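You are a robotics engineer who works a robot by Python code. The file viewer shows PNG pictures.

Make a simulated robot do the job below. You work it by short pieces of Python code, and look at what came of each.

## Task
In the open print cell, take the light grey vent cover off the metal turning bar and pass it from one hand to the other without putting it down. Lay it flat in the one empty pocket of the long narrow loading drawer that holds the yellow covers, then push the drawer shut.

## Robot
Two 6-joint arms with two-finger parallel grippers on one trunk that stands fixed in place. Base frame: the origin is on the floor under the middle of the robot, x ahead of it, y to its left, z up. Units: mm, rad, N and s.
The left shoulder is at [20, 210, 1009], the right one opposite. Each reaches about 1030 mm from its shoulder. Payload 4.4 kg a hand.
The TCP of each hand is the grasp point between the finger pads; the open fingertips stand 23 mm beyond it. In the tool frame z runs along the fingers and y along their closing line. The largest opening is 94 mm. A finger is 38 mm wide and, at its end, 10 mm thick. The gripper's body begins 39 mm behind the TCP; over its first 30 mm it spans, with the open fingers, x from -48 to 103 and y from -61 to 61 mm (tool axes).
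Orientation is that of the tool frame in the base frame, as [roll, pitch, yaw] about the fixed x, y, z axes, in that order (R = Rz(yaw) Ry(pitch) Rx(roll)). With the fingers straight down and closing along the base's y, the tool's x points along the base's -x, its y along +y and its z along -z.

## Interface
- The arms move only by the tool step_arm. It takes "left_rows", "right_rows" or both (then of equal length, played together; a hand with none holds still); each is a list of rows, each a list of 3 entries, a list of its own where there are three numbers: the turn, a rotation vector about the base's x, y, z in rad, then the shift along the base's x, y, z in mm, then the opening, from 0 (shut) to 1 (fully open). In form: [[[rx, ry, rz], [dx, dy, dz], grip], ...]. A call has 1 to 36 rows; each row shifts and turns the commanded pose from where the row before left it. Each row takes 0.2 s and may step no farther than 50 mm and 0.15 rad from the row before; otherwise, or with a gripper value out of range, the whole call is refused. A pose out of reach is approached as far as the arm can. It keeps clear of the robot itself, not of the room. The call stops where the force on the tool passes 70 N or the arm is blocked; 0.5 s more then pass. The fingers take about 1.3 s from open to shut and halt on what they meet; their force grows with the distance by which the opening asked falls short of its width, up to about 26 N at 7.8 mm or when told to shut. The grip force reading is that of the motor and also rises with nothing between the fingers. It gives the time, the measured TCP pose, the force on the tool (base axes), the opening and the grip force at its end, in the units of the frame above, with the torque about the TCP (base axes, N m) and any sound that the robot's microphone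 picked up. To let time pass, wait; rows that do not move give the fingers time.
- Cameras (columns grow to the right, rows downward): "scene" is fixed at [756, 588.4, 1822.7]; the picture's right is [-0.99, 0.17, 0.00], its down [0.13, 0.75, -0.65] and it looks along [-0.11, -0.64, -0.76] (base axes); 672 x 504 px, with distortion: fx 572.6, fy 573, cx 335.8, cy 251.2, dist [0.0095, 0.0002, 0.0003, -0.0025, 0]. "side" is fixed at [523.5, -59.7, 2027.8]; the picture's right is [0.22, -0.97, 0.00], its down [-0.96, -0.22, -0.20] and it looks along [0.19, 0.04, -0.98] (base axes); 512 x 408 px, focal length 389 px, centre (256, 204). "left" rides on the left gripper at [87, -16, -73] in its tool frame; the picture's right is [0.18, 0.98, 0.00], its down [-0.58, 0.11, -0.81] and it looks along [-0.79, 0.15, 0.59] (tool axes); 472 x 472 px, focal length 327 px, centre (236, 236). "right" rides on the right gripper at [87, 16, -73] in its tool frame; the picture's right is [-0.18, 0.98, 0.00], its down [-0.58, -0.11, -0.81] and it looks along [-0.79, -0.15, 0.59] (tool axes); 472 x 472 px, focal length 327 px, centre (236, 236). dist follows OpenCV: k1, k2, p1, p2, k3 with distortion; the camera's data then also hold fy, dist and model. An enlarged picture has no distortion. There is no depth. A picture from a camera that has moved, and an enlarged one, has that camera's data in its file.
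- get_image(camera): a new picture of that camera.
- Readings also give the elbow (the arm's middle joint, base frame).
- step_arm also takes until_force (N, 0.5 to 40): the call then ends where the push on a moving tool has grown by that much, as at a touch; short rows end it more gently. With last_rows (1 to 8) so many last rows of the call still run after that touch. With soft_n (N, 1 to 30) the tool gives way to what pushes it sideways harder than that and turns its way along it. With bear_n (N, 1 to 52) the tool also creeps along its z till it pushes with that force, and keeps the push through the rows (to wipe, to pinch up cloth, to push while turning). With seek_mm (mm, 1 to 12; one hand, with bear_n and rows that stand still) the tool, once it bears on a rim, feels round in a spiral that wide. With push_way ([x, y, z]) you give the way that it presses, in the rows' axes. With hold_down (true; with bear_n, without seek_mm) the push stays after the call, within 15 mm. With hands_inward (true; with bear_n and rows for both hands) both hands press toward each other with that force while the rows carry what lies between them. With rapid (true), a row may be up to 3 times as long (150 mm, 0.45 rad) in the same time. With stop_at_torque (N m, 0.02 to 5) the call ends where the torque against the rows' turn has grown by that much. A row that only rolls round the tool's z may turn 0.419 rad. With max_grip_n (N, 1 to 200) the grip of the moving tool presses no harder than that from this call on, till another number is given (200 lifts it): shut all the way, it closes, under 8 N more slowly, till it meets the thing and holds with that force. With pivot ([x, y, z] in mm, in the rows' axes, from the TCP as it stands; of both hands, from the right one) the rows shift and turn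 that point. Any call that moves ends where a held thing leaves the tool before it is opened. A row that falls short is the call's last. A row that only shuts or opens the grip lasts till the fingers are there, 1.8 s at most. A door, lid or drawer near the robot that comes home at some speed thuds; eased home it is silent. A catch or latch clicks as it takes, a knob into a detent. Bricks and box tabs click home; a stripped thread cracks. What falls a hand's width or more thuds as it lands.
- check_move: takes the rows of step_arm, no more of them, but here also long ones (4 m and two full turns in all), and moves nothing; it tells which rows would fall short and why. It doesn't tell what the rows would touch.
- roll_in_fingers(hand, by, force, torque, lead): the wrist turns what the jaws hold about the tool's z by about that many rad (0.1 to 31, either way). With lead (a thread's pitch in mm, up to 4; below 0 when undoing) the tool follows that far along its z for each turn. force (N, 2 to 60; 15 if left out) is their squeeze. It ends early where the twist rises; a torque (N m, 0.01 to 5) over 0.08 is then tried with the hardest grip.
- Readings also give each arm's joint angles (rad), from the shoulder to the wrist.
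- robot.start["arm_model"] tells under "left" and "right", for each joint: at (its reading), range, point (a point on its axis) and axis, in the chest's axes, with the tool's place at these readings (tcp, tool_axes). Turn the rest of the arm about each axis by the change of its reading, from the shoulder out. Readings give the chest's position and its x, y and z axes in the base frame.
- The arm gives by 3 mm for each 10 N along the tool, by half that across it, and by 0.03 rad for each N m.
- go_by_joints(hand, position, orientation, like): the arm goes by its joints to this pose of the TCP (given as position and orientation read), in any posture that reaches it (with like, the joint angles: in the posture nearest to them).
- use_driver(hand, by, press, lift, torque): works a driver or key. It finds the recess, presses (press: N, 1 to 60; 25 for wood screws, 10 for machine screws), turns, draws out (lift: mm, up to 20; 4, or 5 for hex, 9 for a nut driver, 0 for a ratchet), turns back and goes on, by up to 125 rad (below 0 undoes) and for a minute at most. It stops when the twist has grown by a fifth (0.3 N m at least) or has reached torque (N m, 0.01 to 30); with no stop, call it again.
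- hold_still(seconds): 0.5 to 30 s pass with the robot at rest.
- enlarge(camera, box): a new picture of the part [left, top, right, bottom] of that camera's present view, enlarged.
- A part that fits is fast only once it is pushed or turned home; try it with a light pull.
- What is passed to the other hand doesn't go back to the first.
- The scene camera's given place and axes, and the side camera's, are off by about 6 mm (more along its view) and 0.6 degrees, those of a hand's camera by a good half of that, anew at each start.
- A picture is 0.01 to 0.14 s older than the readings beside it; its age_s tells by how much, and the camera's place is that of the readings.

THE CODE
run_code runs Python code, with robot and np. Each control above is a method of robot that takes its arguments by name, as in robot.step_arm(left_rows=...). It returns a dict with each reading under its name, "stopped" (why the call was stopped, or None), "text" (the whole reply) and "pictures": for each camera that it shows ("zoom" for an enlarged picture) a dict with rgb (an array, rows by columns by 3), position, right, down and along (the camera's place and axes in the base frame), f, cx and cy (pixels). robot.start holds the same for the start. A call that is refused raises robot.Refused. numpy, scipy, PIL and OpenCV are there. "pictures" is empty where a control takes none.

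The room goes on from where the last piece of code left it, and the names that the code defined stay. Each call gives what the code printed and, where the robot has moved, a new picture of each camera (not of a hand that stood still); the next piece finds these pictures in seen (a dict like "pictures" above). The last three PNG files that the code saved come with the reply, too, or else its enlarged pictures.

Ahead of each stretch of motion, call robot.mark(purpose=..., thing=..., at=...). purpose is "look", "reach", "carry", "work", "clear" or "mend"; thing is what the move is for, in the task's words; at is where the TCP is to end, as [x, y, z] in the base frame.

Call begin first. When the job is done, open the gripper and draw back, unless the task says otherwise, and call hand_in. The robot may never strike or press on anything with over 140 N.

Request:
begin()

```text
The code runs in /workdir/runs/start0.
time_s: 0.0
left_position: [479.5, 225.4, 1319.0]
left_orientation: [-3.141, 0.003, -3.141]
left_wrist_force: [0.0, 0.2, 0.1]
left_torque: [-0.02, 0.01, 0.02]
left_finger_gap: 94.3
left_grasp_force: 0.1
left_joint angles: [-0.457, 0.136, 0.0, 1.59, -0.312, 1.574, 0.482]
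left_elbow: [112.1, 322.7, 1453.4]
right_position: [525.1, -279.4, 1293.9]
right_orientation: [3.139, 0.002, -3.141]
right_wrist_force: [0.2, -0.7, 0.6]
right_torque: [-0.01, -0.02, 0.01]
right_finger_gap: 94.1
right_grasp_force: 0.0
right_joint angles: [-0.311, 0.201, 0.0, 1.518, -0.332, 1.534, 0.342]
right_elbow: [147.1, -327.2, 1447.1]
chest position: [-0.2, -0.3, 1009.1]
chest axes: [[1.0, 0.0, 0.0], [0.0, 1.0, 0.0], [0.0, 0.0, 1.0]]
at 0 s; pictures: scene, right, left, side
```

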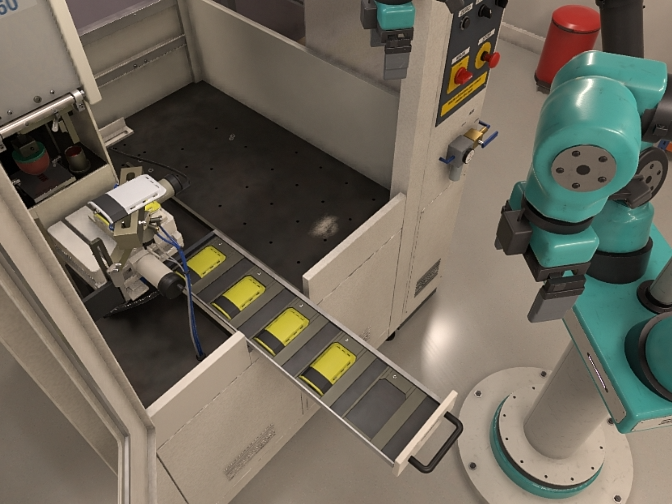

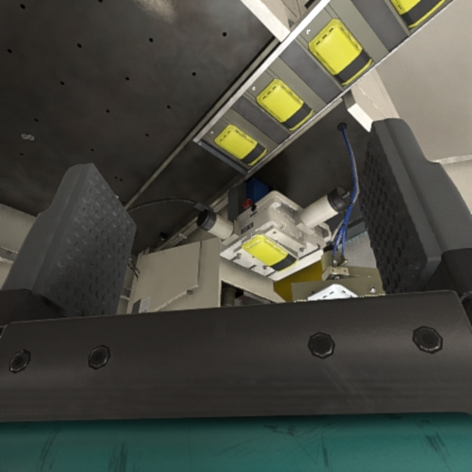

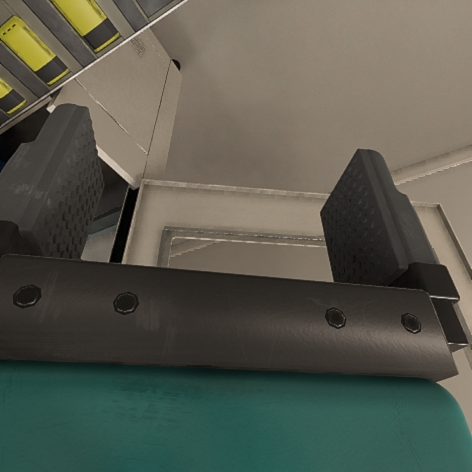

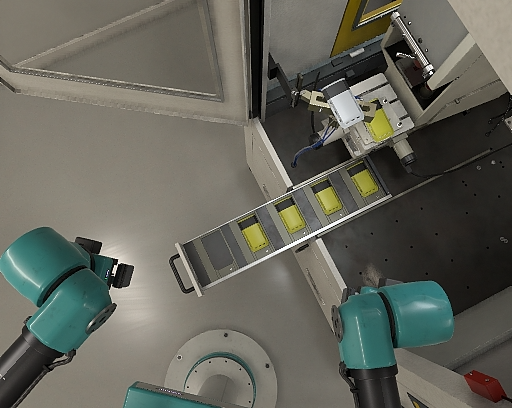

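```python
from PIL import Image
import json
print(robot.start.keys())
print(robot.start['arm_model'])
for k,v in robot.start['pictures'].items():
    print(k,{a:b for a,b in v.items() if a!='rgb'})
def zoom(cam,box,name):
    r=robot.enlarge(camera=cam,box=box)
    p=r['pictures']['zoom']
    Image.fromarray(p['rgb']).save(name+'.png')
    print(name,p['rgb'].shape,{a:b for a,b in p.items() if a!='rgb'})
    return p
z1=zoom('scene',[70,150,200,280],'z1')
z2=zoom('side',[290,60,400,170],'z2')
z3=zoom('side',[160,195,280,315],'z3')
```

```text
dict_keys(['stopped', 'text', 'time_s', 'left_position', 'left_orientation', 'left_wrist_force', 'left_torque', 'left_finger_gap', 'left_grasp_force', 'left_joint angles', 'left_elbow', 'right_position', 'right_orientation', 'right_wrist_force', 'right_torque', 'right_finger_gap', 'right_grasp_force', 'right_joint angles', 'right_elbow', 'chest position', 'chest axes', 'pictures', 'arm_model'])
{'left': {'at': [-0.4578, 0.13579, 0.0, 1.59052, -0.31206, 1.57359, 0.48154], 'range': [[-2.25147, 2.25147], [-1.46608, 2.05949], [0.0, 0.0], [0.03491, 2.56563], [-2.86234, 2.86234], [-2.00713, 2.00713], [-3.00197, 3.00197]], 'point': [[20.0, 148.4, -167.7], [20.0, 209.6, 0.0], [37.0, 249.4, 133.4], [113.2, 323.4, 445.7], [223.9, 279.8, 485.3], [479.9, 225.7, 486.3], [480.0, 225.6, 416.3]], 'axis': [[0.0, 0.3429, 0.9394], [0.442, 0.8426, -0.3076], [0.0, 0.0, 0.0], [0.442, 0.8426, -0.3076], [-0.8862, 0.4633, -0.0042], [0.4633, 0.8862, -0.0005], [-0.0011, 0.0011, 1.0]], 'slides': [False, False, False, False, False, False, False], 'tcp': [480.1, 225.5, 309.3], 'tool_axes': [[-1.0, 0.0001, -0.0011], [0.0001, 1.0, -0.0011], [0.0011, -0.0011, -1.0]]}, 'right': {'at': [-0.31137, 0.20054, 0.0, 1.51774, -0.33074, 1.53449, 0.34121], 'range': [[-2.25147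, 2.25147], [-1.46608, 2.05949], [0.0, 0.0], [0.03491, 2.56563], [-2.86234, 2.86234], [-2.00713, 2.00713], [-3.00197, 3.00197]], 'point': [[20.0, -148.4, -167.7], [20.0, -209.6, 0.0], [46.6, -248.7, 132.1], [147.0, -325.6, 436.8], [264.3, -298.0, 471.5], [525.1, -280.2, 462.7], [525.2, -280.0, 392.7]], 'axis': [[0.0, 0.3429, -0.9394], [-0.3063, 0.8942, 0.3264], [0.0, 0.0, 0.0], [-0.3063, 0.8942, 0.3264], [0.9416, 0.3351, -0.0342], [-0.3352, 0.9421, 0.0019], [0.0013, 0.0025, -1.0]], 'slides': [False, False, False, False, False, False, False], 'tcp': [525.4, -279.7, 285.7], 'tool_axes': [[-1.0, -0.0006, -0.0013], [-0.0006, 1.0, 0.0025], [0.0013, 0.0025, -1.0]]}}
scene {'position': array([ 756. ,  588.4, 1822.7]), 'right': array([-0.9863,  0.165 ,  0.    ]), 'down': array([ 0.1261,  0.7535, -0.6452]), 'along': array([-0.1065, -0.6364, -0.764 ]), 'f': 572.6, 'cx': 335.8, 'cy': 251.2, 'fy': 573.0, 'dist': array([ 0.0095,  0.0002,  0.0003, -0.0025,  0.    ]), 'model': 'radial', 'age_s': 0.113}
right {'position': array([ 438.3, -263.2, 1368.4]), 'right': array([0.1837, 0.983 , 0.0016]), 'down': array([ 0.5799, -0.1097,  0.8073]), 'along': array([ 0.7936, -0.1473, -0.5903]), 'f': 326.6, 'cx': 236.0, 'cy': 236.0, 'age_s': 0.017}
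left {'position': array([ 393.9,  209.5, 1390.9]), 'right': array([-1.852e-01,  9.827e-01,  1.000e-04]), 'down': array([0.5805, 0.1093, 0.8069]), 'along': array([ 0.793 ,  0.1495, -0.5906]), 'f': 326.6, 'cx': 236.0, 'cy': 236.0, 'age_s': 0.046}
side {'position': array([ 523.5,  -59.7, 2027.8]), 'right': array([ 0.2232, -0.9748,  0.    ]), 'down': array([-0.9553, -0.2187, -0.199 ]), 'along': array([ 0.194 ,  0.0444, -0.98  ]), 'f': 388.7, 'cx': 256.0, 'cy': 204.0, 'age_s': 0.106}
z1 (506, 672, 3) {'position': array([ 756. ,  588.4, 1822.7]), 'right': array([-0.9863,  0.165 ,  0.    ]), 'down': array([ 0.1261,  0.7535, -0.6452]), 'along': array([-0.1065, -0.6364, -0.764 ]), 'f': 2231.9, 'cx': 1114.9, 'cy': 393.5, 'age_s': 0.113}
z2 (408, 512, 3) {'position': array([ 523.5,  -59.7, 2027.8]), 'right': array([ 0.2232, -0.9748,  0.    ]), 'down': array([-0.9553, -0.2187, -0.199 ]), 'along': array([ 0.194 ,  0.0444, -0.98  ]), 'f': 1441.7, 'cx': -74.1, 'cy': 534.1, 'age_s': 0.106}
z3 (408, 512, 3) {'position': array([ 523.5,  -59.7, 2027.8]), 'right': array([ 0.2232, -0.9748,  0.    ]), 'down': array([-0.9553, -0.2187, -0.199 ]), 'along': array([ 0.194 ,  0.0444, -0.98  ]), 'f': 1321.5, 'cx': 378.4, 'cy': 30.6, 'age_s': 0.106}
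at 0 s; pictures: z1.png, z2.png, z3.png
```

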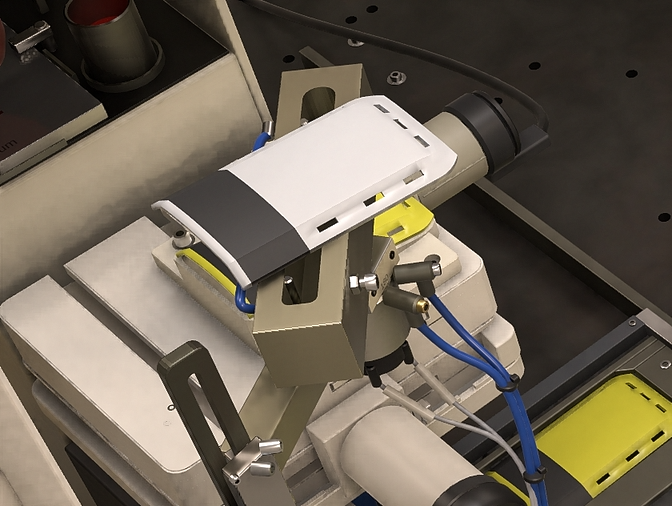

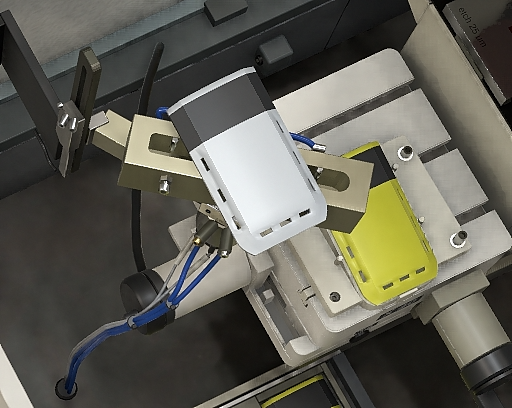

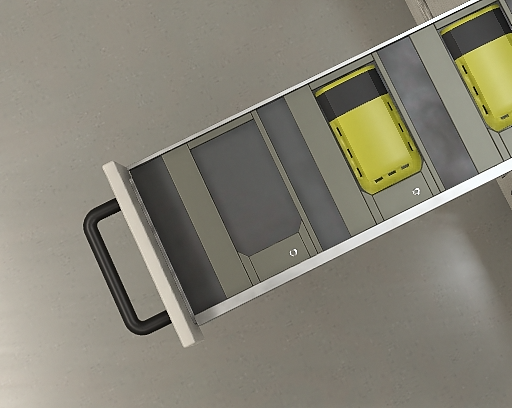

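```python
z4=zoom('scene',[75,160,187,244],'z4')
z5=zoom('side',[302,70,387,138],'z5')
z6=zoom('scene',[290,325,470,485],'z6')
```

```text
z4 (506, 672, 3) {'position': array([ 756. ,  588.4, 1822.7]), 'right': array([-0.9863,  0.165 ,  0.    ]), 'down': array([ 0.1261,  0.7535, -0.6452]), 'along': array([-0.1065, -0.6364, -0.764 ]), 'f': 3456.8, 'cx': 1566.7, 'cy': 548.9, 'age_s': 0.113}
z5 (408, 512, 3) {'position': array([ 523.5,  -59.7, 2027.8]), 'right': array([ 0.2232, -0.9748,  0.    ]), 'down': array([-0.9553, -0.2187, -0.199 ]), 'along': array([ 0.194 ,  0.0444, -0.98  ]), 'f': 2332.1, 'cx': -275.0, 'cy': 804.0, 'age_s': 0.106}
z6 (506, 672, 3) {'position': array([ 756. ,  588.4, 1822.7]), 'right': array([-0.9863,  0.165 ,  0.    ]), 'down': array([ 0.1261,  0.7535, -0.6452]), 'along': array([-0.1065, -0.6364, -0.764 ]), 'f': 1814.3, 'cx': 195.5, 'cy': -233.7, 'age_s': 0.113}
at 0 s; pictures: z4.png, z5.png, z6.png
```

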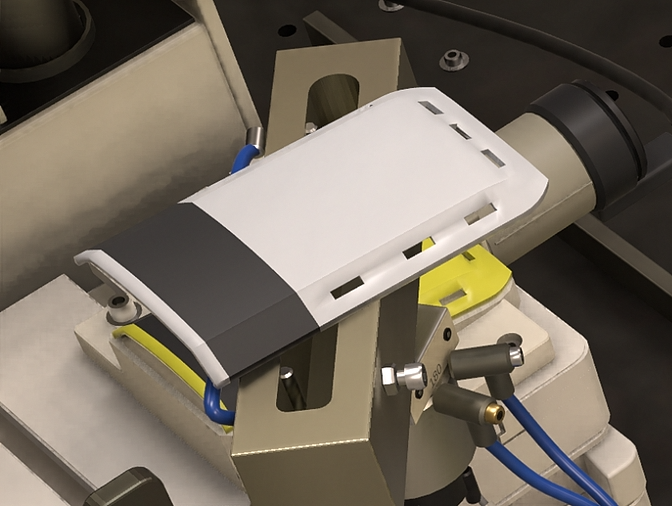

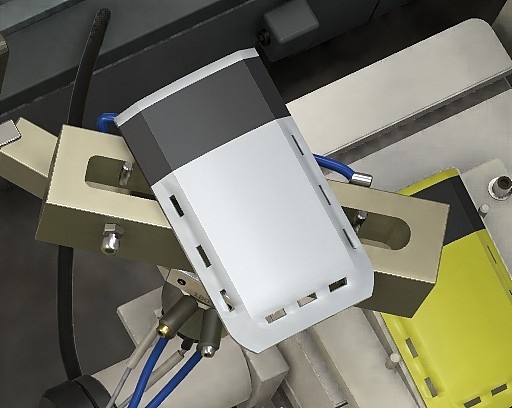

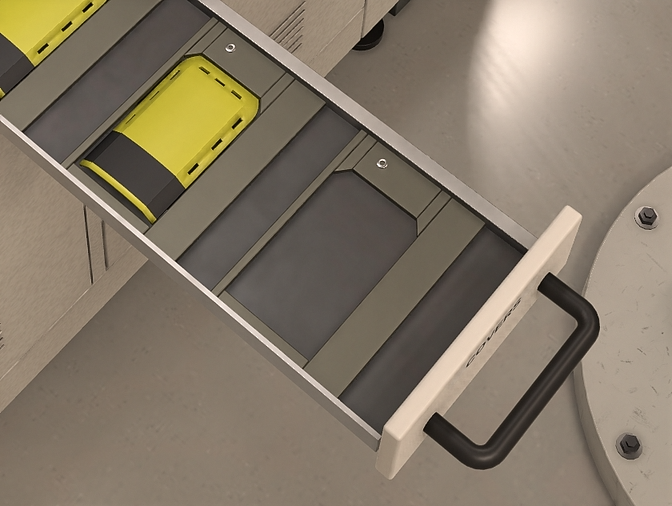

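```python
z7=zoom('scene',[0,0,336,252],'z7')
z8=zoom('side',[240,0,512,217],'z8')
z9=zoom('right',[240,190,400,350],'z9')
```

```text
z7 (506, 672, 3) {'position': array([ 756. ,  588.4, 1822.7]), 'right': array([-0.9863,  0.165 ,  0.    ]), 'down': array([ 0.1261,  0.7535, -0.6452]), 'along': array([-0.1065, -0.6364, -0.764 ]), 'f': 1151.2, 'cx': 670.4, 'cy': 503.9, 'age_s': 0.113}
z8 (408, 512, 3) {'position': array([ 523.5,  -59.7, 2027.8]), 'right': array([ 0.2232, -0.9748,  0.    ]), 'down': array([-0.9553, -0.2187, -0.199 ]), 'along': array([ 0.194 ,  0.0444, -0.98  ]), 'f': 730.8, 'cx': 30.7, 'cy': 383.6, 'age_s': 0.106}
z9 (472, 472, 3) {'position': array([ 438.3, -263.2, 1368.4]), 'right': array([0.1837, 0.983 , 0.0016]), 'down': array([ 0.5799, -0.1097,  0.8073]), 'along': array([ 0.7936, -0.1473, -0.5903]), 'f': 963.5, 'cx': -11.8, 'cy': 135.7, 'age_s': 0.017}
at 0 s; pictures: z7.png, z8.png, z9.png
```

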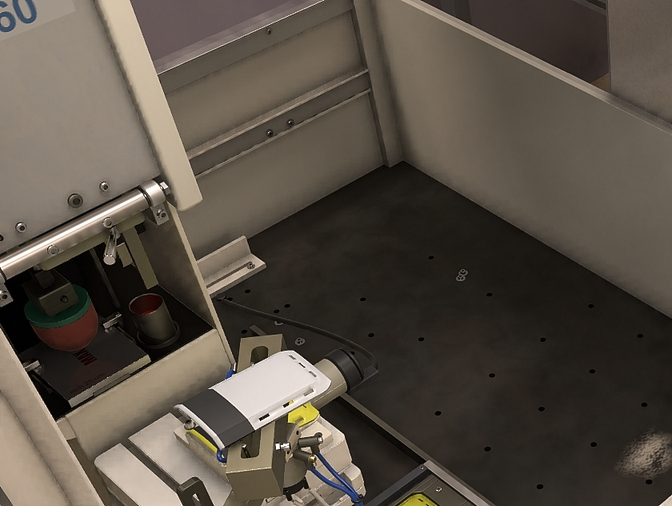

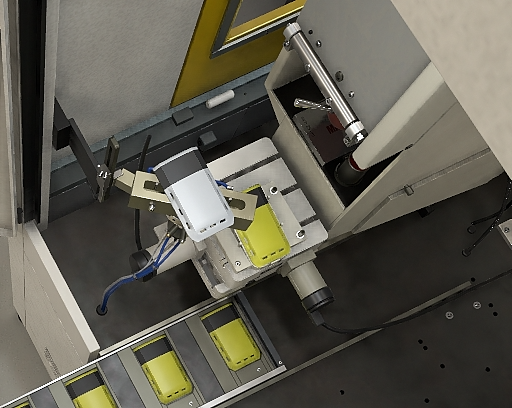

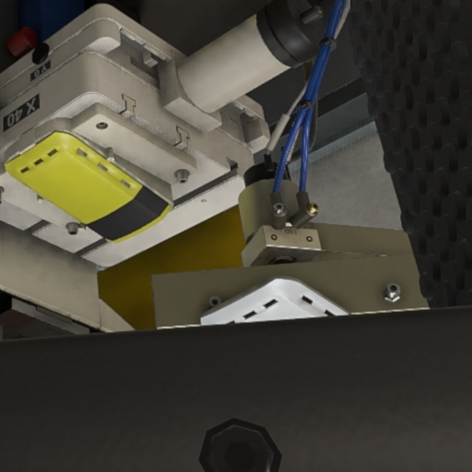

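```python
import cv2
from scipy.spatial.transform import Rotation as Rot
np.set_printoptions(precision=3,suppress=True,linewidth=160)
def ray(p,uv):
    x=(uv[0]-p['cx'])/p['f']; y=(uv[1]-p['cy'])/p.get('fy',p['f'])
    if 'dist' in p and p['dist'] is not None:
        K=np.array([[p['f'],0,p['cx']],[0,p.get('fy',p['f']),p['cy']],[0,0,1]])
        x,y=cv2.undistortPoints(np.array([[uv]],float),K,np.array(p['dist']))[0,0]
    d=np.array(p['along'])+x*np.array(p['right'])+y*np.array(p['down'])
    return np.array(p['position'],float),d/np.linalg.norm(d)
def tri(*obs):
    A=np.zeros((3,3));b=np.zeros(3);rs=[]
    for p,uv in obs:
        o,d=ray(p,uv);M=np.eye(3)-np.outer(d,d);A+=M;b+=M@o;rs.append((o,M))
    X=np.linalg.solve(A,b)
    return X,[float(np.linalg.norm(M@(X-o))) for o,M in rs]
def onz(p,uv,z):
    o,d=ray(p,uv);return o+d*(z-o[2])/d[2]
def proj(p,X):
    v=np.array(X,float)-np.array(p['position'])
    M=np.array([p['right'],p['down'],p['along']]).T
    c=np.linalg.solve(M,v)
    x,y=c[0]/c[2],c[1]/c[2]
    if 'dist' in p:
        k1,k2,p1,p2,k3=p['dist'];r2=x*x+y*y;s=1+k1*r2+k2*r2*r2
        x,y=x*s+2*p1*x*y+p2*(r2+2*x*x),y*s+p1*(r2+2*y*y)+2*p2*x*y
    return np.array([p['cx']+p['f']*x,p['cy']+p.get('fy',p['f'])*y])
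cor={'A':((219,388),(115,121)),'B':((75,259),(256,50)),'C':((543,203),(229,336)),'D':((548,180),(256,353)),'E':((434,87),(371,294)),'F':((402,90),(374,270)),
's1':((347,288),(177,205)),'s2':((418,248),(203,255)),'s3':((480,213),(227,300)),'e1':((493,158),(275,316)),'e2':((460,131),(307,299)),'e3':((430,107),(338,284)),'db+':((320,329),(151,186)),
'bar1':((232,455),(63,124)),'bar2':((369,440),(45,203)),'bar3':((402,38),(436,285)),'bar4':((277,50),(449,204))}
P={}
for k,(a,b) in cor.items():
    P[k],e=tri((z4,a),(z5,b));print(k,P[k],np.round(e,1))
za=zoom('side',[180,215,265,283],'za')
zb=zoom('scene',[325,360,437,444],'zb')
zc=zoom('scene',[275,325,387,409],'zc')
```

```text
A [1018.501 -112.23  1126.561] [4.2 4.2]
B [1059.978 -163.283 1133.022] [4. 4.]
C [ 934.674 -175.957 1123.436] [5.8 5.8]
D [ 933.143 -189.062 1119.352] [4.5 4.5]
E [ 966.577 -229.931 1124.537] [4.7 4.7]
F [ 976.035 -228.948 1125.925] [5.2 5.2]
s1 [ 985.869 -144.267 1128.201] [4.5 4.5]
s2 [ 967.355 -159.023 1126.463] [4.5 4.5]
s3 [ 950.882 -172.497 1124.708] [4.5 4.5]
e1 [ 947.287 -192.701 1127.028] [4.5 4.5]
e2 [ 956.687 -203.93  1128.877] [4.5 4.5]
e3 [ 965.608 -215.072 1129.66 ] [4.5 4.5]
db+ [ 993.429 -132.427 1125.046] [4.6 4.6]
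bar1 [1015.047  -91.437 1121.28 ] [4.4 4.4]
bar2 [ 978.524  -91.066 1120.983] [4.3 4.3]
bar3 [ 977.469 -255.836 1122.874] [4.6 4.6]
bar4 [1013.88  -255.024 1124.073] [4.4 4.4]
za (408, 512, 3) {'position': array([ 523.5,  -59.7, 2027.8]), 'right': array([ 0.223, -0.975,  0.   ]), 'down': array([-0.955, -0.219, -0.199]), 'along': array([ 0.194,  0.044, -0.98 ]), 'f': 2332.1, 'cx': 457.0, 'cy': -66.0, 'age_s': 0.106}
zb (506, 672, 3) {'position': array([ 756. ,  588.4, 1822.7]), 'right': array([-0.986,  0.165,  0.   ]), 'down': array([ 0.126,  0.753, -0.645]), 'along': array([-0.106, -0.636, -0.764]), 'f': 3433.4, 'cx': 64.5, 'cy': -650.3, 'age_s': 0.113}
zc (506, 672, 3) {'position': array([ 756. ,  588.4, 1822.7]), 'right': array([-0.986,  0.165,  0.   ]), 'down': array([ 0.126,  0.753, -0.645]), 'along': array([-0.106, -0.636, -0.764]), 'f': 3435.9, 'cx': 364.1, 'cy': -441.1, 'age_s': 0.113}
at 0 s; pictures: za.png, zb.png, zc.png
```

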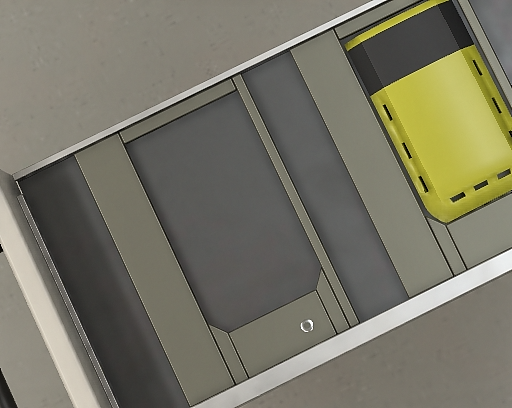

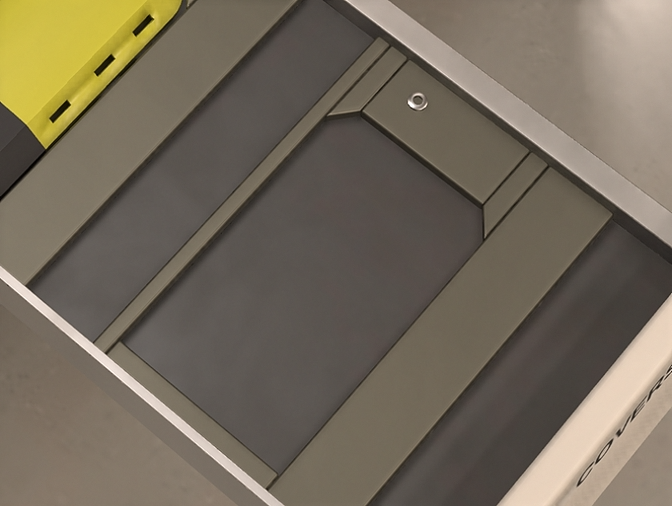

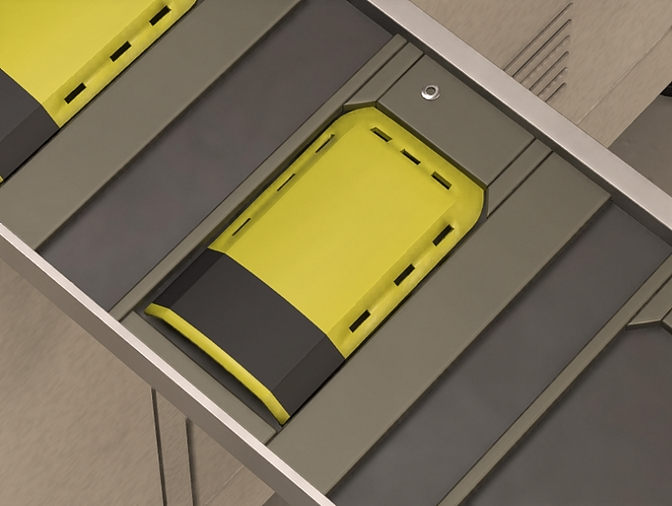

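```python
cor2={'p1':((120,342),(235,86)),'p2':((277,474),(124,142)),'p3':((484,239),(209,325)),'p4':((483,205),(229,333)),'p5':((361,111),(317,290)),'p6':((328,116),(322,268)),'screw':((417,100),(307,325)),
'q1':((547,167),(235,385)),'q2':((611,214),(191,405)),'q3':((406,60),(338,334)),'q4':((376,38),(358,324))}
for k,(a,b) in cor2.items():
    P[k],e=tri((zb,a),(za,b));print(k,P[k],np.round(e,1))
zd=zoom('side',[150,230,235,298],'zd')
ze=zoom('scene',[375,385,487,480],'ze')
zf=zoom('side',[270,150,410,262],'zf')
```

```text
p1 [662.564 104.181 721.774] [6.6 6.6]
p2 [618.79  157.379 720.243] [5.9 5.9]
p3 [530.962  86.528 717.545] [6. 6.]
p4 [528.853  74.642 718.993] [6.4 6.4]
p5 [562.68   32.557 719.228] [6.3 6.3]
p6 [574.879  32.702 719.721] [6.4 6.4]
screw [542.755  33.258 722.422] [6.2 6.2]
q1 [502.684  64.426 718.726] [5.8 5.8]
q2 [486.207  85.609 719.777] [6.5 6.5]
q3 [542.088  15.519 718.981] [6. 6.]
q4 [550.357   5.737 719.77 ] [5.5 5.5]
zd (408, 512, 3) {'position': array([ 523.5,  -59.7, 2027.8]), 'right': array([ 0.223, -0.975,  0.   ]), 'down': array([-0.955, -0.219, -0.199]), 'along': array([ 0.194,  0.044, -0.98 ]), 'f': 2332.1, 'cx': 637.0, 'cy': -156.0, 'age_s': 0.106}
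ze (506, 672, 3) {'position': array([ 756. ,  588.4, 1822.7]), 'right': array([-0.986,  0.165,  0.   ]), 'down': array([ 0.126,  0.753, -0.645]), 'along': array([-0.106, -0.636, -0.764]), 'f': 3058.0, 'cx': -173.1, 'cy': -714.0, 'age_s': 0.113}
zf (408, 512, 3) {'position': array([ 523.5,  -59.7, 2027.8]), 'right': array([ 0.223, -0.975,  0.   ]), 'down': array([-0.955, -0.219, -0.199]), 'along': array([ 0.194,  0.044, -0.98 ]), 'f': 1415.9, 'cx': -50.0, 'cy': 196.7, 'age_s': 0.106}
at 0 s; pictures: zd.png, ze.png, zf.png
```

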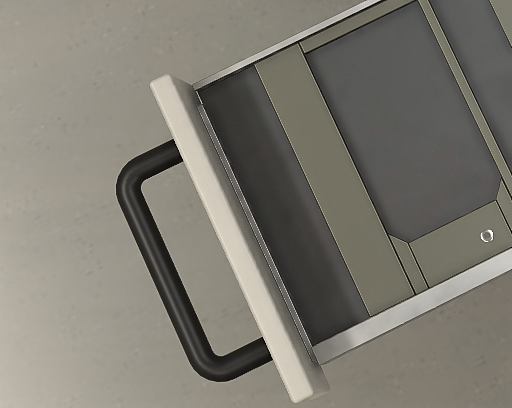

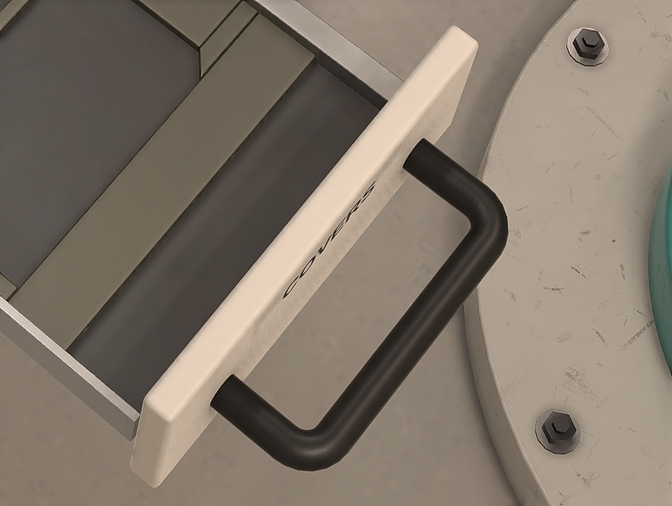

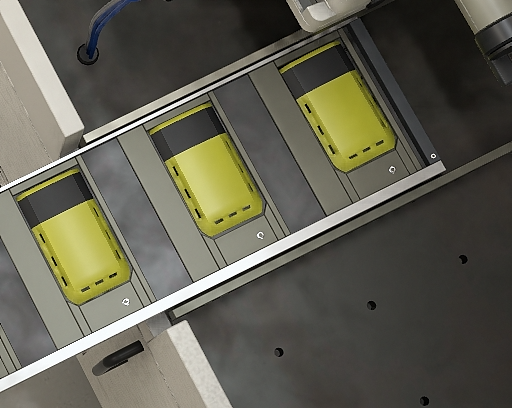

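```python
for k,(a,b) in {'t+':((297,293),(172,170)),'t-':((197,205),(276,119))}.items():
    print(k,tri((z4,a),(z5,b)))
zg=zoom('scene',[470,195,640,335],'zg')
zh=zoom('scene',[335,0,447,90],'zh')
zi=zoom('side',[55,225,155,305],'zi')
```

```text
t+ (array([ 997.784, -138.846, 1133.714]), [4.602773663996546, 4.602773663996737])
t- (array([1027.471, -176.167, 1137.113]), [5.01357857847858, 5.013578578478427])
zg (506, 672, 3) {'position': array([ 756. ,  588.4, 1822.7]), 'right': array([-0.986,  0.165,  0.   ]), 'down': array([ 0.126,  0.753, -0.645]), 'along': array([-0.106, -0.636, -0.764]), 'f': 2068.1, 'cx': -456.7, 'cy': 203.0, 'age_s': 0.113}
zh (506, 672, 3) {'position': array([ 756. ,  588.4, 1822.7]), 'right': array([-0.986,  0.165,  0.   ]), 'down': array([ 0.126,  0.753, -0.645]), 'along': array([-0.106, -0.636, -0.764]), 'f': 3223.3, 'cx': 24.1, 'cy': 1411.9, 'age_s': 0.113}
zi (408, 512, 3) {'position': array([ 523.5,  -59.7, 2027.8]), 'right': array([ 0.223, -0.975,  0.   ]), 'down': array([-0.955, -0.219, -0.199]), 'along': array([ 0.194,  0.044, -0.98 ]), 'f': 1982.3, 'cx': 1026.1, 'cy': -107.1, 'age_s': 0.106}
at 0 s; pictures: zg.png, zh.png, zi.png
```

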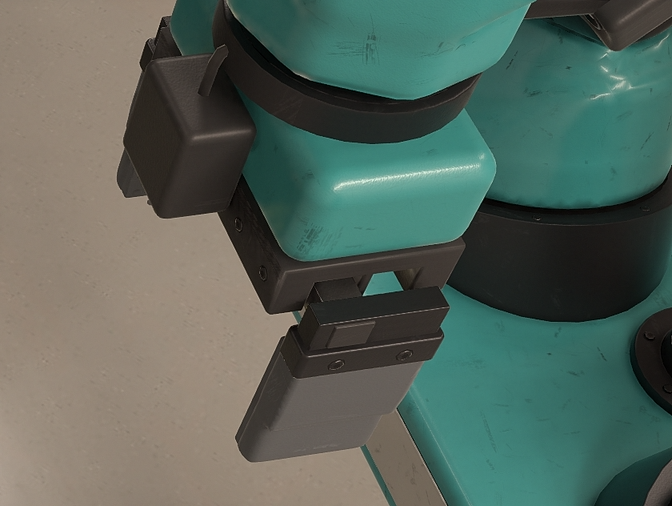

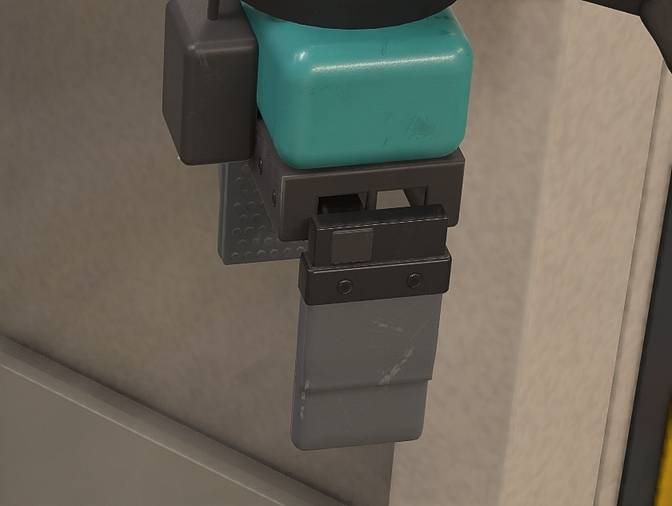

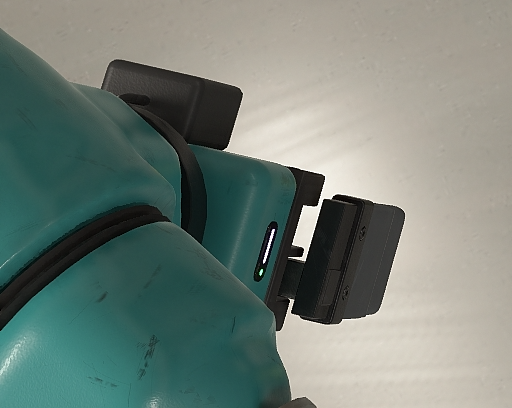

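```python
S=robot.start
def pose(r,h):
    return np.array(r[h+'_position'],float),Rot.from_euler('xyz',r[h+'_orientation']).as_matrix()
for h,z,sy in (('left',zg,1),('right',zh,1),('left',zi,-1)):
    p,R=pose(S,h)
    for sx in (-1,1):
        print(h,sx,proj(z,p+R@np.array([19*sx,57*sy,23])),proj(z,p+R@np.array([19*sx,47*sy,23])))
zr1=zoom('right',[190,60,320,190],'zr1')
zr2=zoom('right',[290,0,450,160],'zr2')
zl1=zoom('left',[0,0,140,140],'zl1')
```

```text
left -1 [216.959 457.332] [204.739 430.056]
left 1 [335.796 440.082] [322.466 413.157]
right -1 [276.511 465.992] [269.318 447.163]
right 1 [400.734 454.123] [392.755 435.452]
left -1 [400.696 220.858] [374.348 214.674]
left 1 [370.901 324.887] [344.305 318.576]
zr1 (472, 472, 3) {'position': array([ 438.3, -263.2, 1368.4]), 'right': array([0.184, 0.983, 0.002]), 'down': array([ 0.58 , -0.11 ,  0.807]), 'along': array([ 0.794, -0.147, -0.59 ]), 'f': 1185.8, 'cx': 167.0, 'cy': 639.0, 'age_s': 0.017}
zr2 (472, 472, 3) {'position': array([ 438.3, -263.2, 1368.4]), 'right': array([0.184, 0.983, 0.002]), 'down': array([ 0.58 , -0.11 ,  0.807]), 'along': array([ 0.794, -0.147, -0.59 ]), 'f': 963.5, 'cx': -159.3, 'cy': 696.2, 'age_s': 0.017}
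zl1 (472, 472, 3) {'position': array([ 393.9,  209.5, 1390.9]), 'right': array([-0.185,  0.983,  0.   ]), 'down': array([0.581, 0.109, 0.807]), 'along': array([ 0.793,  0.149, -0.591]), 'f': 1101.1, 'cx': 795.7, 'cy': 795.7, 'age_s': 0.046}
at 0 s; pictures: zr1.png, zr2.png, zl1.png
```

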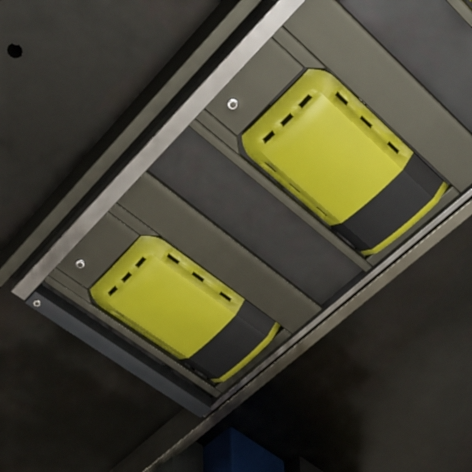

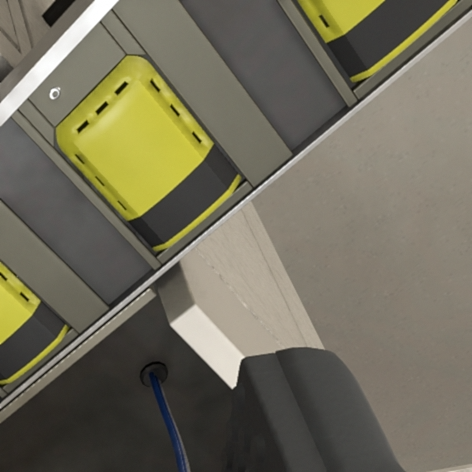

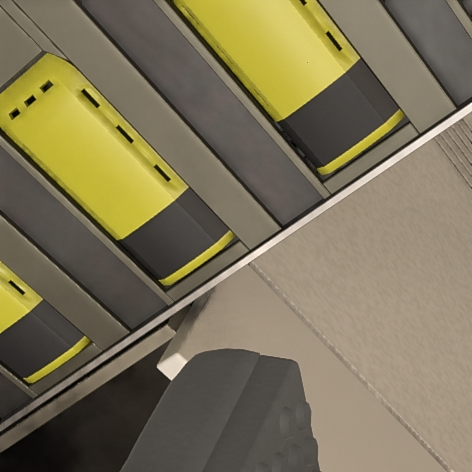

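```python
zs1=zoom('scene',[170,222,330,342],'zs1')
zs2=zoom('side',[228,180,328,260],'zs2')
zs3=zoom('side',[300,145,400,225],'zs3')
```

```text
zs1 (506, 672, 3) {'position': array([ 756. ,  588.4, 1822.7]), 'right': array([-0.986,  0.165,  0.   ]), 'down': array([ 0.126,  0.753, -0.645]), 'along': array([-0.106, -0.636, -0.764]), 'f': 2411.4, 'cx': 696.1, 'cy': 123.2, 'age_s': 0.113}
zs2 (408, 512, 3) {'position': array([ 523.5,  -59.7, 2027.8]), 'right': array([ 0.223, -0.975,  0.   ]), 'down': array([-0.955, -0.219, -0.199]), 'along': array([ 0.194,  0.044, -0.98 ]), 'f': 1982.3, 'cx': 143.8, 'cy': 122.4, 'age_s': 0.106}
zs3 (408, 512, 3) {'position': array([ 523.5,  -59.7, 2027.8]), 'right': array([ 0.223, -0.975,  0.   ]), 'down': array([-0.955, -0.219, -0.199]), 'along': array([ 0.194,  0.044, -0.98 ]), 'f': 1982.3, 'cx': -223.4, 'cy': 300.9, 'age_s': 0.106}
at 0 s; pictures: zs1.png, zs2.png, zs3.png
```

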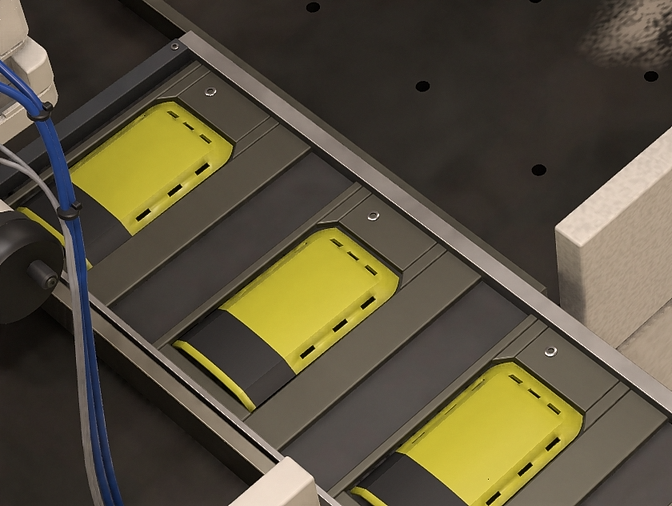

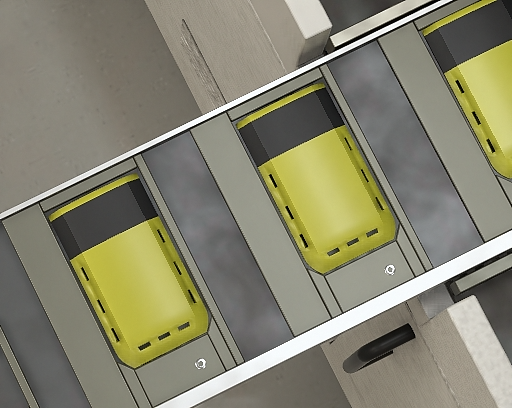

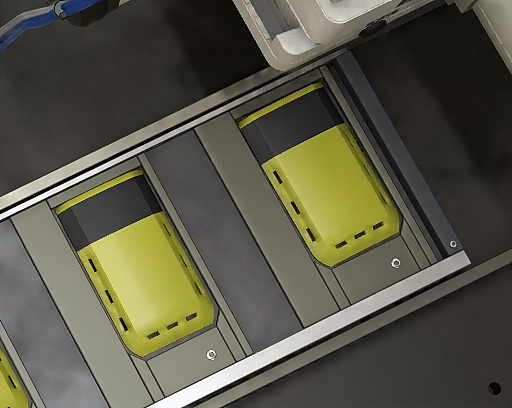

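```python
from scipy.optimize import least_squares
def tag(p,cam,r=None):
    p['cam']=cam
    return p
for z in (z1,z4,z6,z7,zb,zc,ze,zg,zh,zs1): tag(z,'scene')
for z in (z2,z3,z5,z8,za,zd,zf,zi,zs2,zs3): tag(z,'side')
for z in (z9,zr1,zr2): tag(z,'right')
tag(zl1,'left')
CAMS=['scene','side','left','right']
CAL={c:np.zeros(6) for c in CAMS}
def fix(p,cal=None):
    c=(cal or CAL)[p['cam']]
    M=np.array([p['right'],p['down'],p['along']]).T
    U,_,Vt=np.linalg.svd(M);M=U@Vt
    M2=M@Rot.from_rotvec(c[3:]).as_matrix()
    q=dict(p);q['position']=np.array(p['position'])+M@c[:3];q['right'],q['down'],q['along']=M2.T
    return q
OBS={}
for k,(a,b) in cor.items():
    if k not in 'CF': OBS[k]=[(z4,a),(z5,b)]
for k,(a,b) in cor2.items(): OBS[k]=[(zb,a),(za,b)]
OBS['t+']=[(z4,(297,293)),(z5,(172,170))];OBS['t-']=[(z4,(197,205)),(z5,(276,119))]
OBS['sc1']=[(zc,(430,92)),(zs2,(201,364))]
OBS['sc2']=[(zs1,(550,351)),(zs2,(390,269)),(zr2,(55,94))]
OBS['sc3']=[(zs1,(373,216)),(zs3,(211,355)),(zr1,(233,104))]
OBS['sc4']=[(zs1,(210,91)),(zs3,(396,263)),(zr1,(80,264))]
OBS['sc5']=[(zs1,(175,46)),(zs3,(453,244)),(zr1,(37,303))]
OBS['y4e2']=[(zs1,(189,126)),(zs3,(360,235)),(zr1,(127,277))]
OBS['y4s1']=[(zs1,(143,214)),(zs3,(279,178)),(zr1,(225,297))]
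OBS['y3e2']=[(zs1,(354,256)),(zs3,(172,327)),(zr1,(287,120))]
OBS['y3s1']=[(zs1,(307,353)),(zs3,(94,266)),(zr1,(393,147)),(zl1,(18,288))]
OBS['y2e2']=[(zs1,(535,394)),(zs2,(353,243)),(zr2,(102,108)),(zl1,(31,101))]
OBS['y2s1']=[(zs1,(493,499)),(zs2,(274,181)),(zr2,(196,137)),(zl1,(162,173))]
OBS['y2s3']=[(zs1,(553,444)),(zs2,(303,241)),(zr2,(154,86)),(zl1,(90,98))]
OBS['y1s1']=[(zc,(360,321)),(zs2,(86,274)),(zl1,(333,41))]
OBS['y1s3']=[(zc,(443,234)),(zs2,(116,335))]
OBS['y1e2']=[(zc,(411,157)),(zs2,(164,337))]
OBS['e1'].append((z9,(271,304)));OBS['e2'].append((z9,(250,314)));OBS['s3'].append((z9,(307,299)))
OBS['bolt']=[(z4,(423,376)),(z5,(112,247)),(z9,(394,294))]
KN=[]
pL,RL=pose(S,'left');pR,RR=pose(S,'right')
KN+=[(zg,(306,455),pL+RL@[0,56.5,22.5],3),(zh,(357,445),pR+RR@[0,56.5,22.5],3),(zi,(393.5,262),pL+RL@[0,-56.5,22.5],3)]
LEVEL=[['screw','sc1','sc2','sc3','sc4'],['bar1','bar2','bar3','bar4'],['p1','p2','p3','p4','p5','p6','q1','q2','q3','q4'],['y1s1','y2s1','y3s1','y4s1'],['y1e2','y2e2','y3e2','y4e2']]
def bundle(verbose=True):
    global CAL,P
    keys=list(OBS)
    x0=np.concatenate([np.concatenate([CAL[c] for c in CAMS])]+[tri(*[(fix(p),uv) for p,uv in OBS[k]])[0] for k in keys])
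    def res(x,show=False):
        cal={c:x[6*i:6*i+6] for i,c in enumerate(CAMS)};X=dict(zip(keys,x[24:].reshape(-1,3)))
        cache={}
        def F(p):
            if id(p) not in cache: cache[id(p)]=fix(p,cal)
            return cache[id(p)]
        r=[]
        for c in CAMS:
            s=1 if c in('scene','side') else 0.55
            r+=list(cal[c]/(s*np.array([4,4,7,.007,.007,.007])))
        for k in keys:
            for p,uv in OBS[k]:
                e=proj(F(p),X[k])-uv;r+=list(e/p.get('sig',1.2))
                if show and np.linalg.norm(e)>2.5: print('res',k,p['cam'],e)
        for p,uv,Y,s in KN:
            e=proj(F(p),Y)-uv;r+=list(e/s)
            if show: print('kn',p['cam'],e)
        for L in LEVEL:
            zs=np.array([X[k][2] for k in L]);r+=list((zs-zs.mean())/0.3)
        return np.array(r)
    s=least_squares(res,x0,loss='soft_l1',f_scale=2,x_scale='jac')
    res(s.x,verbose)
    CAL={c:s.x[6*i:6*i+6] for i,c in enumerate(CAMS)};P=dict(zip(keys,s.x[24:].reshape(-1,3)))
    for c in CAMS: print(c,CAL[c][:3],np.degrees(CAL[c][3:]))
bundle()
for k in P: print(k,P[k].round(1))
```

```text
res p1 side [0.306 2.769]
res t- side [-0.703  2.54 ]
res bolt scene [-1.781 -1.907]
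res bolt side [-2.259  1.115]
res bolt right [-0.006 -4.081]
kn scene [-1.659 -1.075]
kn scene [1.79  2.924]
kn side [-2.264  0.239]
scene [-5.74  -3.245  9.235] [-0.189  0.047 -0.005]
side [-3.079  3.537  3.366] [-0.142  0.012  0.273]
left [ 2.877 -0.433 -2.522] [ 0.051 -0.     0.269]
right [ 2.441 -2.56   2.917] [ 0.191  0.128 -0.373]
A [1016.6 -112.8 1122.9]
B [1058.1 -164.  1128.7]
D [ 931.7 -189.6 1114.9]
E [ 965.  -230.7 1119.3]
s1 [ 984.1 -144.8 1124.1]
s2 [ 965.7 -159.5 1122.2]
s3 [ 949.4 -173.3 1119.8]
e1 [ 945.8 -193.4 1122.3]
e2 [ 955.3 -204.8 1123.6]
e3 [ 964.1 -215.8 1124.7]
db+ [ 991.5 -132.9 1121.1]
bar1 [1013.   -92.  1117.9]
bar2 [ 976.7  -91.5 1117.8]
bar3 [ 975.8 -256.5 1117.8]
bar4 [1012.5 -256.4 1117.9]
p1 [661.1 103.1 719.5]
p2 [618.  156.4 719.5]
p3 [530.8  86.8 719.4]
p4 [528.4  74.6 719.4]
p5 [562.   32.7 719.4]
p6 [574.   32.7 719.4]
screw [542.   33.1 721.5]
q1 [502.6  64.5 719.4]
q2 [485.8  85.4 719.5]
q3 [541.6  15.8 719.4]
q4 [550.    5.8 719.4]
t+ [ 995.9 -139.4 1129.6]
t- [1025.5 -177.  1132.2]
sc1 [625.8 -70.9 721.5]
sc2 [ 713.6 -179.5  721.5]
sc3 [ 802.  -289.9  721.5]
sc4 [ 890.9 -400.5  721.5]
sc5 [ 909.7 -433.5  729.3]
y4e2 [ 903.9 -372.7  724.1]
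y4s1 [ 932.7 -313.4  720.4]
y3e2 [ 814.9 -260.7  724.1]
y3s1 [ 845.4 -201.4  720.3]
y2e2 [ 725.3 -151.5  724.1]
y2s1 [754.8 -92.3 720.3]
y2s3 [ 719.6 -120.3  720.9]
y1s1 [666.6  15.7 720.3]
y1s3 [631.7 -12.5 721.2]
y1e2 [637.7 -43.6 724.1]
bolt [ 966.3 -122.2 1109.6]
at 0 s; pictures: none, as the robot has not moved
```

```python
def big(p,box,s,name,pts=None):
    im=p['rgb'][box[1]:box[3],box[0]:box[2]]
    im=cv2.resize(im,None,fx=s,fy=s,interpolation=cv2.INTER_CUBIC)
    if pts is not None:
        for uv in pts:
            cv2.circle(im,(int(round((uv[0]-box[0])*s)),int(round((uv[1]-box[1])*s))),2,(255,0,0),-1)
    Image.fromarray(im).save(name+'.png')
big(z4,[50,60,570,420],2,'b1')
big(z5,[80,30,420,370],3,'b2')
big(z9,[130,220,440,340],3,'b3')
```

```text
at 0 s; pictures: b1.png, b2.png, b3.png
```

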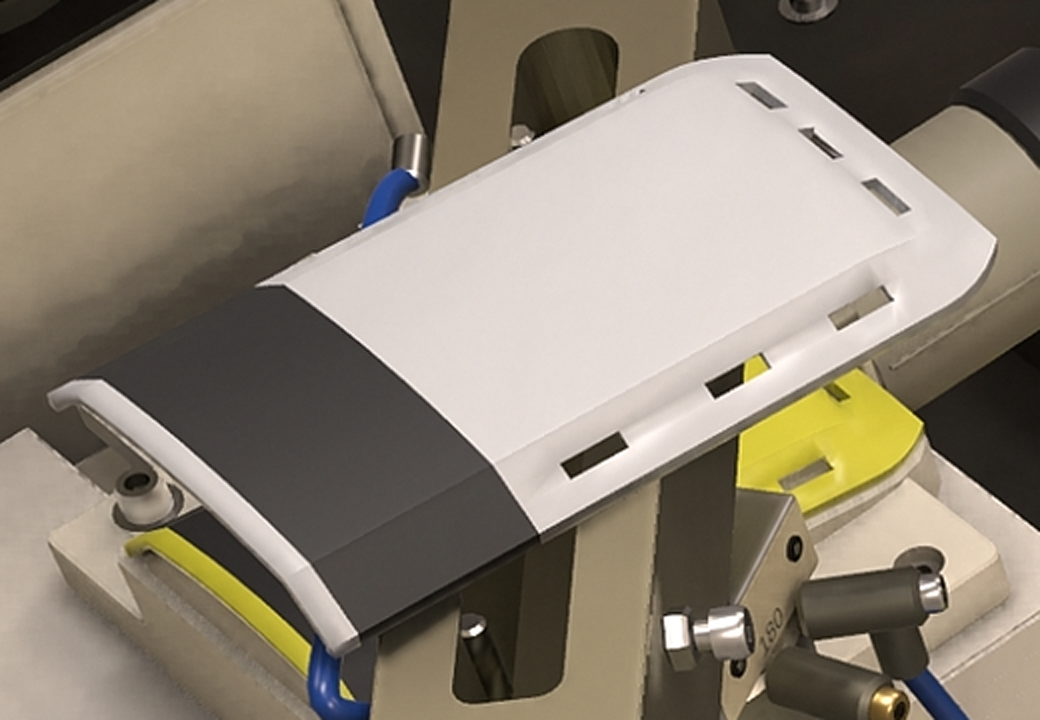

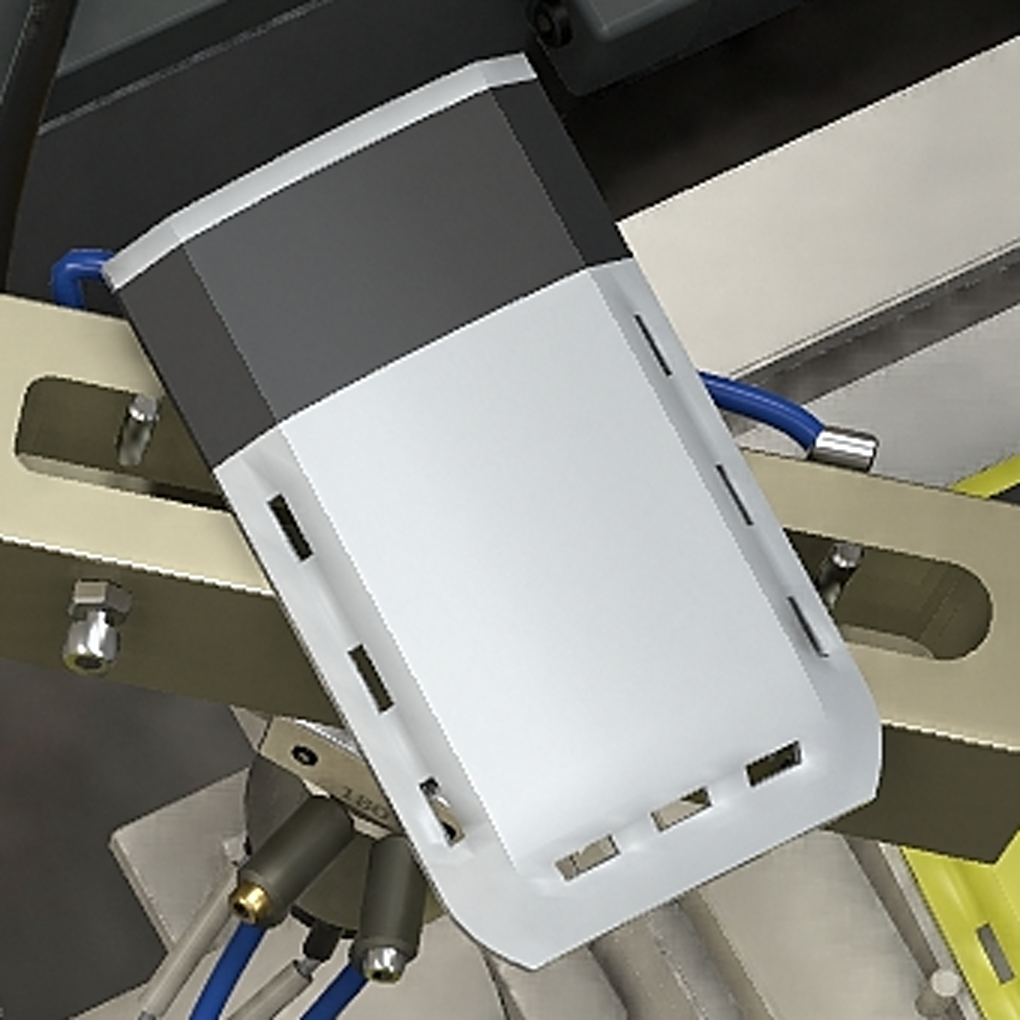

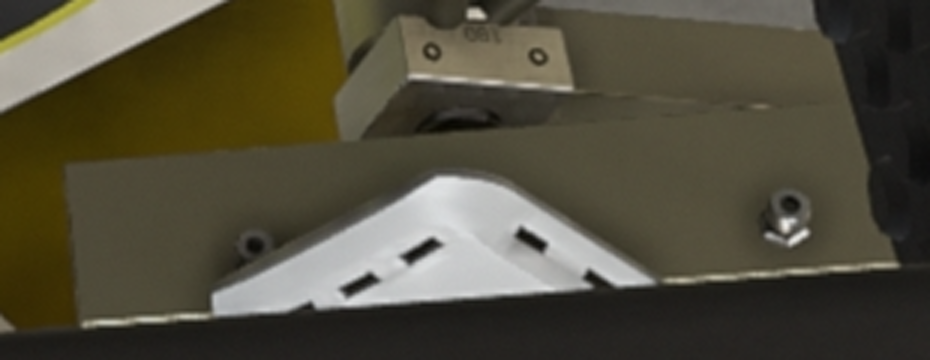

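```python
def unbig(uv,box,s): return (box[0]+(uv[0]+.5)/s-.5,box[1]+(uv[1]+.5)/s-.5)
b1={'db+':(539,534),'t+':(494,464),'t-':(287,286),'db-':(257,286),'f+':(359,636),'ft+':(313,562),'ft-':(103,379),'D':(996,239),'E':(770,56),'s1':(594,455),'s2':(737,376),'s3':(860,307),'e1':(886,196),'e2':(821,143),'e3':(761,95)}
b2={'db+':(215,469),'t+':(281,421),'t-':(587,268),'db-':(632,258),'f+':(114,292),'ft+':(184,243),'ft-':(490,88),'D':(533,968),'E':(874,797),'s1':(291,527),'s2':(371,678),'s3':(440,810),'e1':(587,858),'e2':(681,808),'e3':(774,763)}
b3={'D':(437,177),'E':(213,294),'e1':(421,250),'e2':(359,284),'s3':(532,239)}
for k in b1:
    OBS[k]=[(z4,unbig(b1[k],(50,60),2)),(z5,unbig(b2[k],(80,30),3))]
    if k in b3: OBS[k].append((z9,unbig(b3[k],(130,220),3)))
OBS.pop('bolt')
OBS['bar3'].append((z9,unbig((81,326),(130,220),3)))
bundle()
for k in list(b1)+['A','B','bar1','bar2','bar3','bar4']: print(k,P[k].round(1))
for a,b in (('db+','db-'),('t+','t-'),('ft+','ft-'),('D','E'),('e1','e3'),('f+','db+'),('ft+','t+'),('ft-','t-'),('s1','s3')):
    d=P[a]-P[b];print(a,b,np.linalg.norm(d).round(1),d/np.linalg.norm(d))
T=lambda *o: tri(*[(fix(p),uv) for p,uv in o])
print('fit brass',T((z4,(493,412)),(z5,(163,330))))
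print('fit silver',T((z4,(517,357)),(z5,(208,351))))
print('tie1',T((z1,(508,384)),(z2,(168,302))))
print('tie2',T((z1,(533,474)),(z2,(132,321))))
print('bracket top',T((z1,(180,350)),(z2,(90,52))))
print('knob',T((z1,(505,120)),(z8,(318,303))))
print('yellow',T((z4,(452,297)),(z2,(388,284))))
```

```text
res p1 side [0.249 2.867]
kn scene [-1.637 -1.289]
kn scene [1.668 3.155]
kn side [-2.522  0.17 ]
scene [-5.725 -2.564  9.59 ] [-0.144  0.055 -0.027]
side [-1.895  3.86   3.337] [-0.12  -0.065  0.291]
left [ 2.956 -0.248 -2.495] [ 0.03  -0.003  0.253]
right [ 2.896 -2.54   2.79 ] [ 0.165  0.16  -0.33 ]
db+ [ 991.3 -133.  1121.8]
t+ [ 995.8 -139.9 1129.5]
t- [1025.6 -176.6 1133.2]
db- [1031.8 -183.2 1127.8]
f+ [1013.1 -114.2 1124.7]
ft+ [1017.8 -121.7 1132.4]
ft- [1047.9 -158.5 1136.2]
D [ 931.7 -190.  1114.8]
E [ 964.7 -230.8 1118.8]
s1 [ 983.8 -144.6 1124.4]
s2 [ 965.4 -159.7 1122.1]
s3 [ 949.2 -172.8 1120.3]
e1 [ 945.7 -193.4 1122.3]
e2 [ 955.  -204.5 1123.9]
e3 [ 963.8 -215.5 1124.7]
A [1016.4 -112.7 1122.9]
B [1057.9 -164.  1128.6]
bar1 [1012.8  -91.9 1117.9]
bar2 [ 976.5  -91.3 1117.9]
bar3 [ 975.6 -256.4 1117.9]
bar4 [1012.3 -256.2 1118. ]
db+ db- 64.8 [-0.626  0.774 -0.093]
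t+ t- 47.4 [-0.628  0.774 -0.078]
ft+ ft- 47.7 [-0.632  0.771 -0.079]
D E 52.7 [-0.627  0.776 -0.077]
e1 e3 28.7 [-0.63   0.772 -0.083]
f+ db+ 29.0 [0.755 0.648 0.102]
ft+ t+ 28.6 [0.767 0.633 0.101]
ft- t- 28.9 [0.772 0.627 0.103]
s1 s3 44.8 [0.772 0.629 0.091]
fit brass (array([ 959.795, -156.062, 1055.865]), [0.1713428463968464, 0.1713428463967485])
fit silver (array([ 953.53 , -176.961, 1056.874]), [0.2468879008321443, 0.24688790083231885])
tie1 (array([ 931.743, -149.369, 1002.114]), [0.024000268319341437, 0.024000268319369585])
tie2 (array([ 928.599, -128.993,  957.197]), [0.12196229407346607, 0.1219622940733699])
bracket top (array([1028.591,  -53.116, 1154.306]), [1.2456305754296835, 1.2456305754299728])
knob (array([ 952.23 , -415.385,  933.545]), [3.0281455093711838, 3.0281455093713046])
yellow (array([1005.681, -320.658,  946.206]), [1.0605061022236901, 1.0605061022236206])
at 0 s; pictures: none, as the robot has not moved
```

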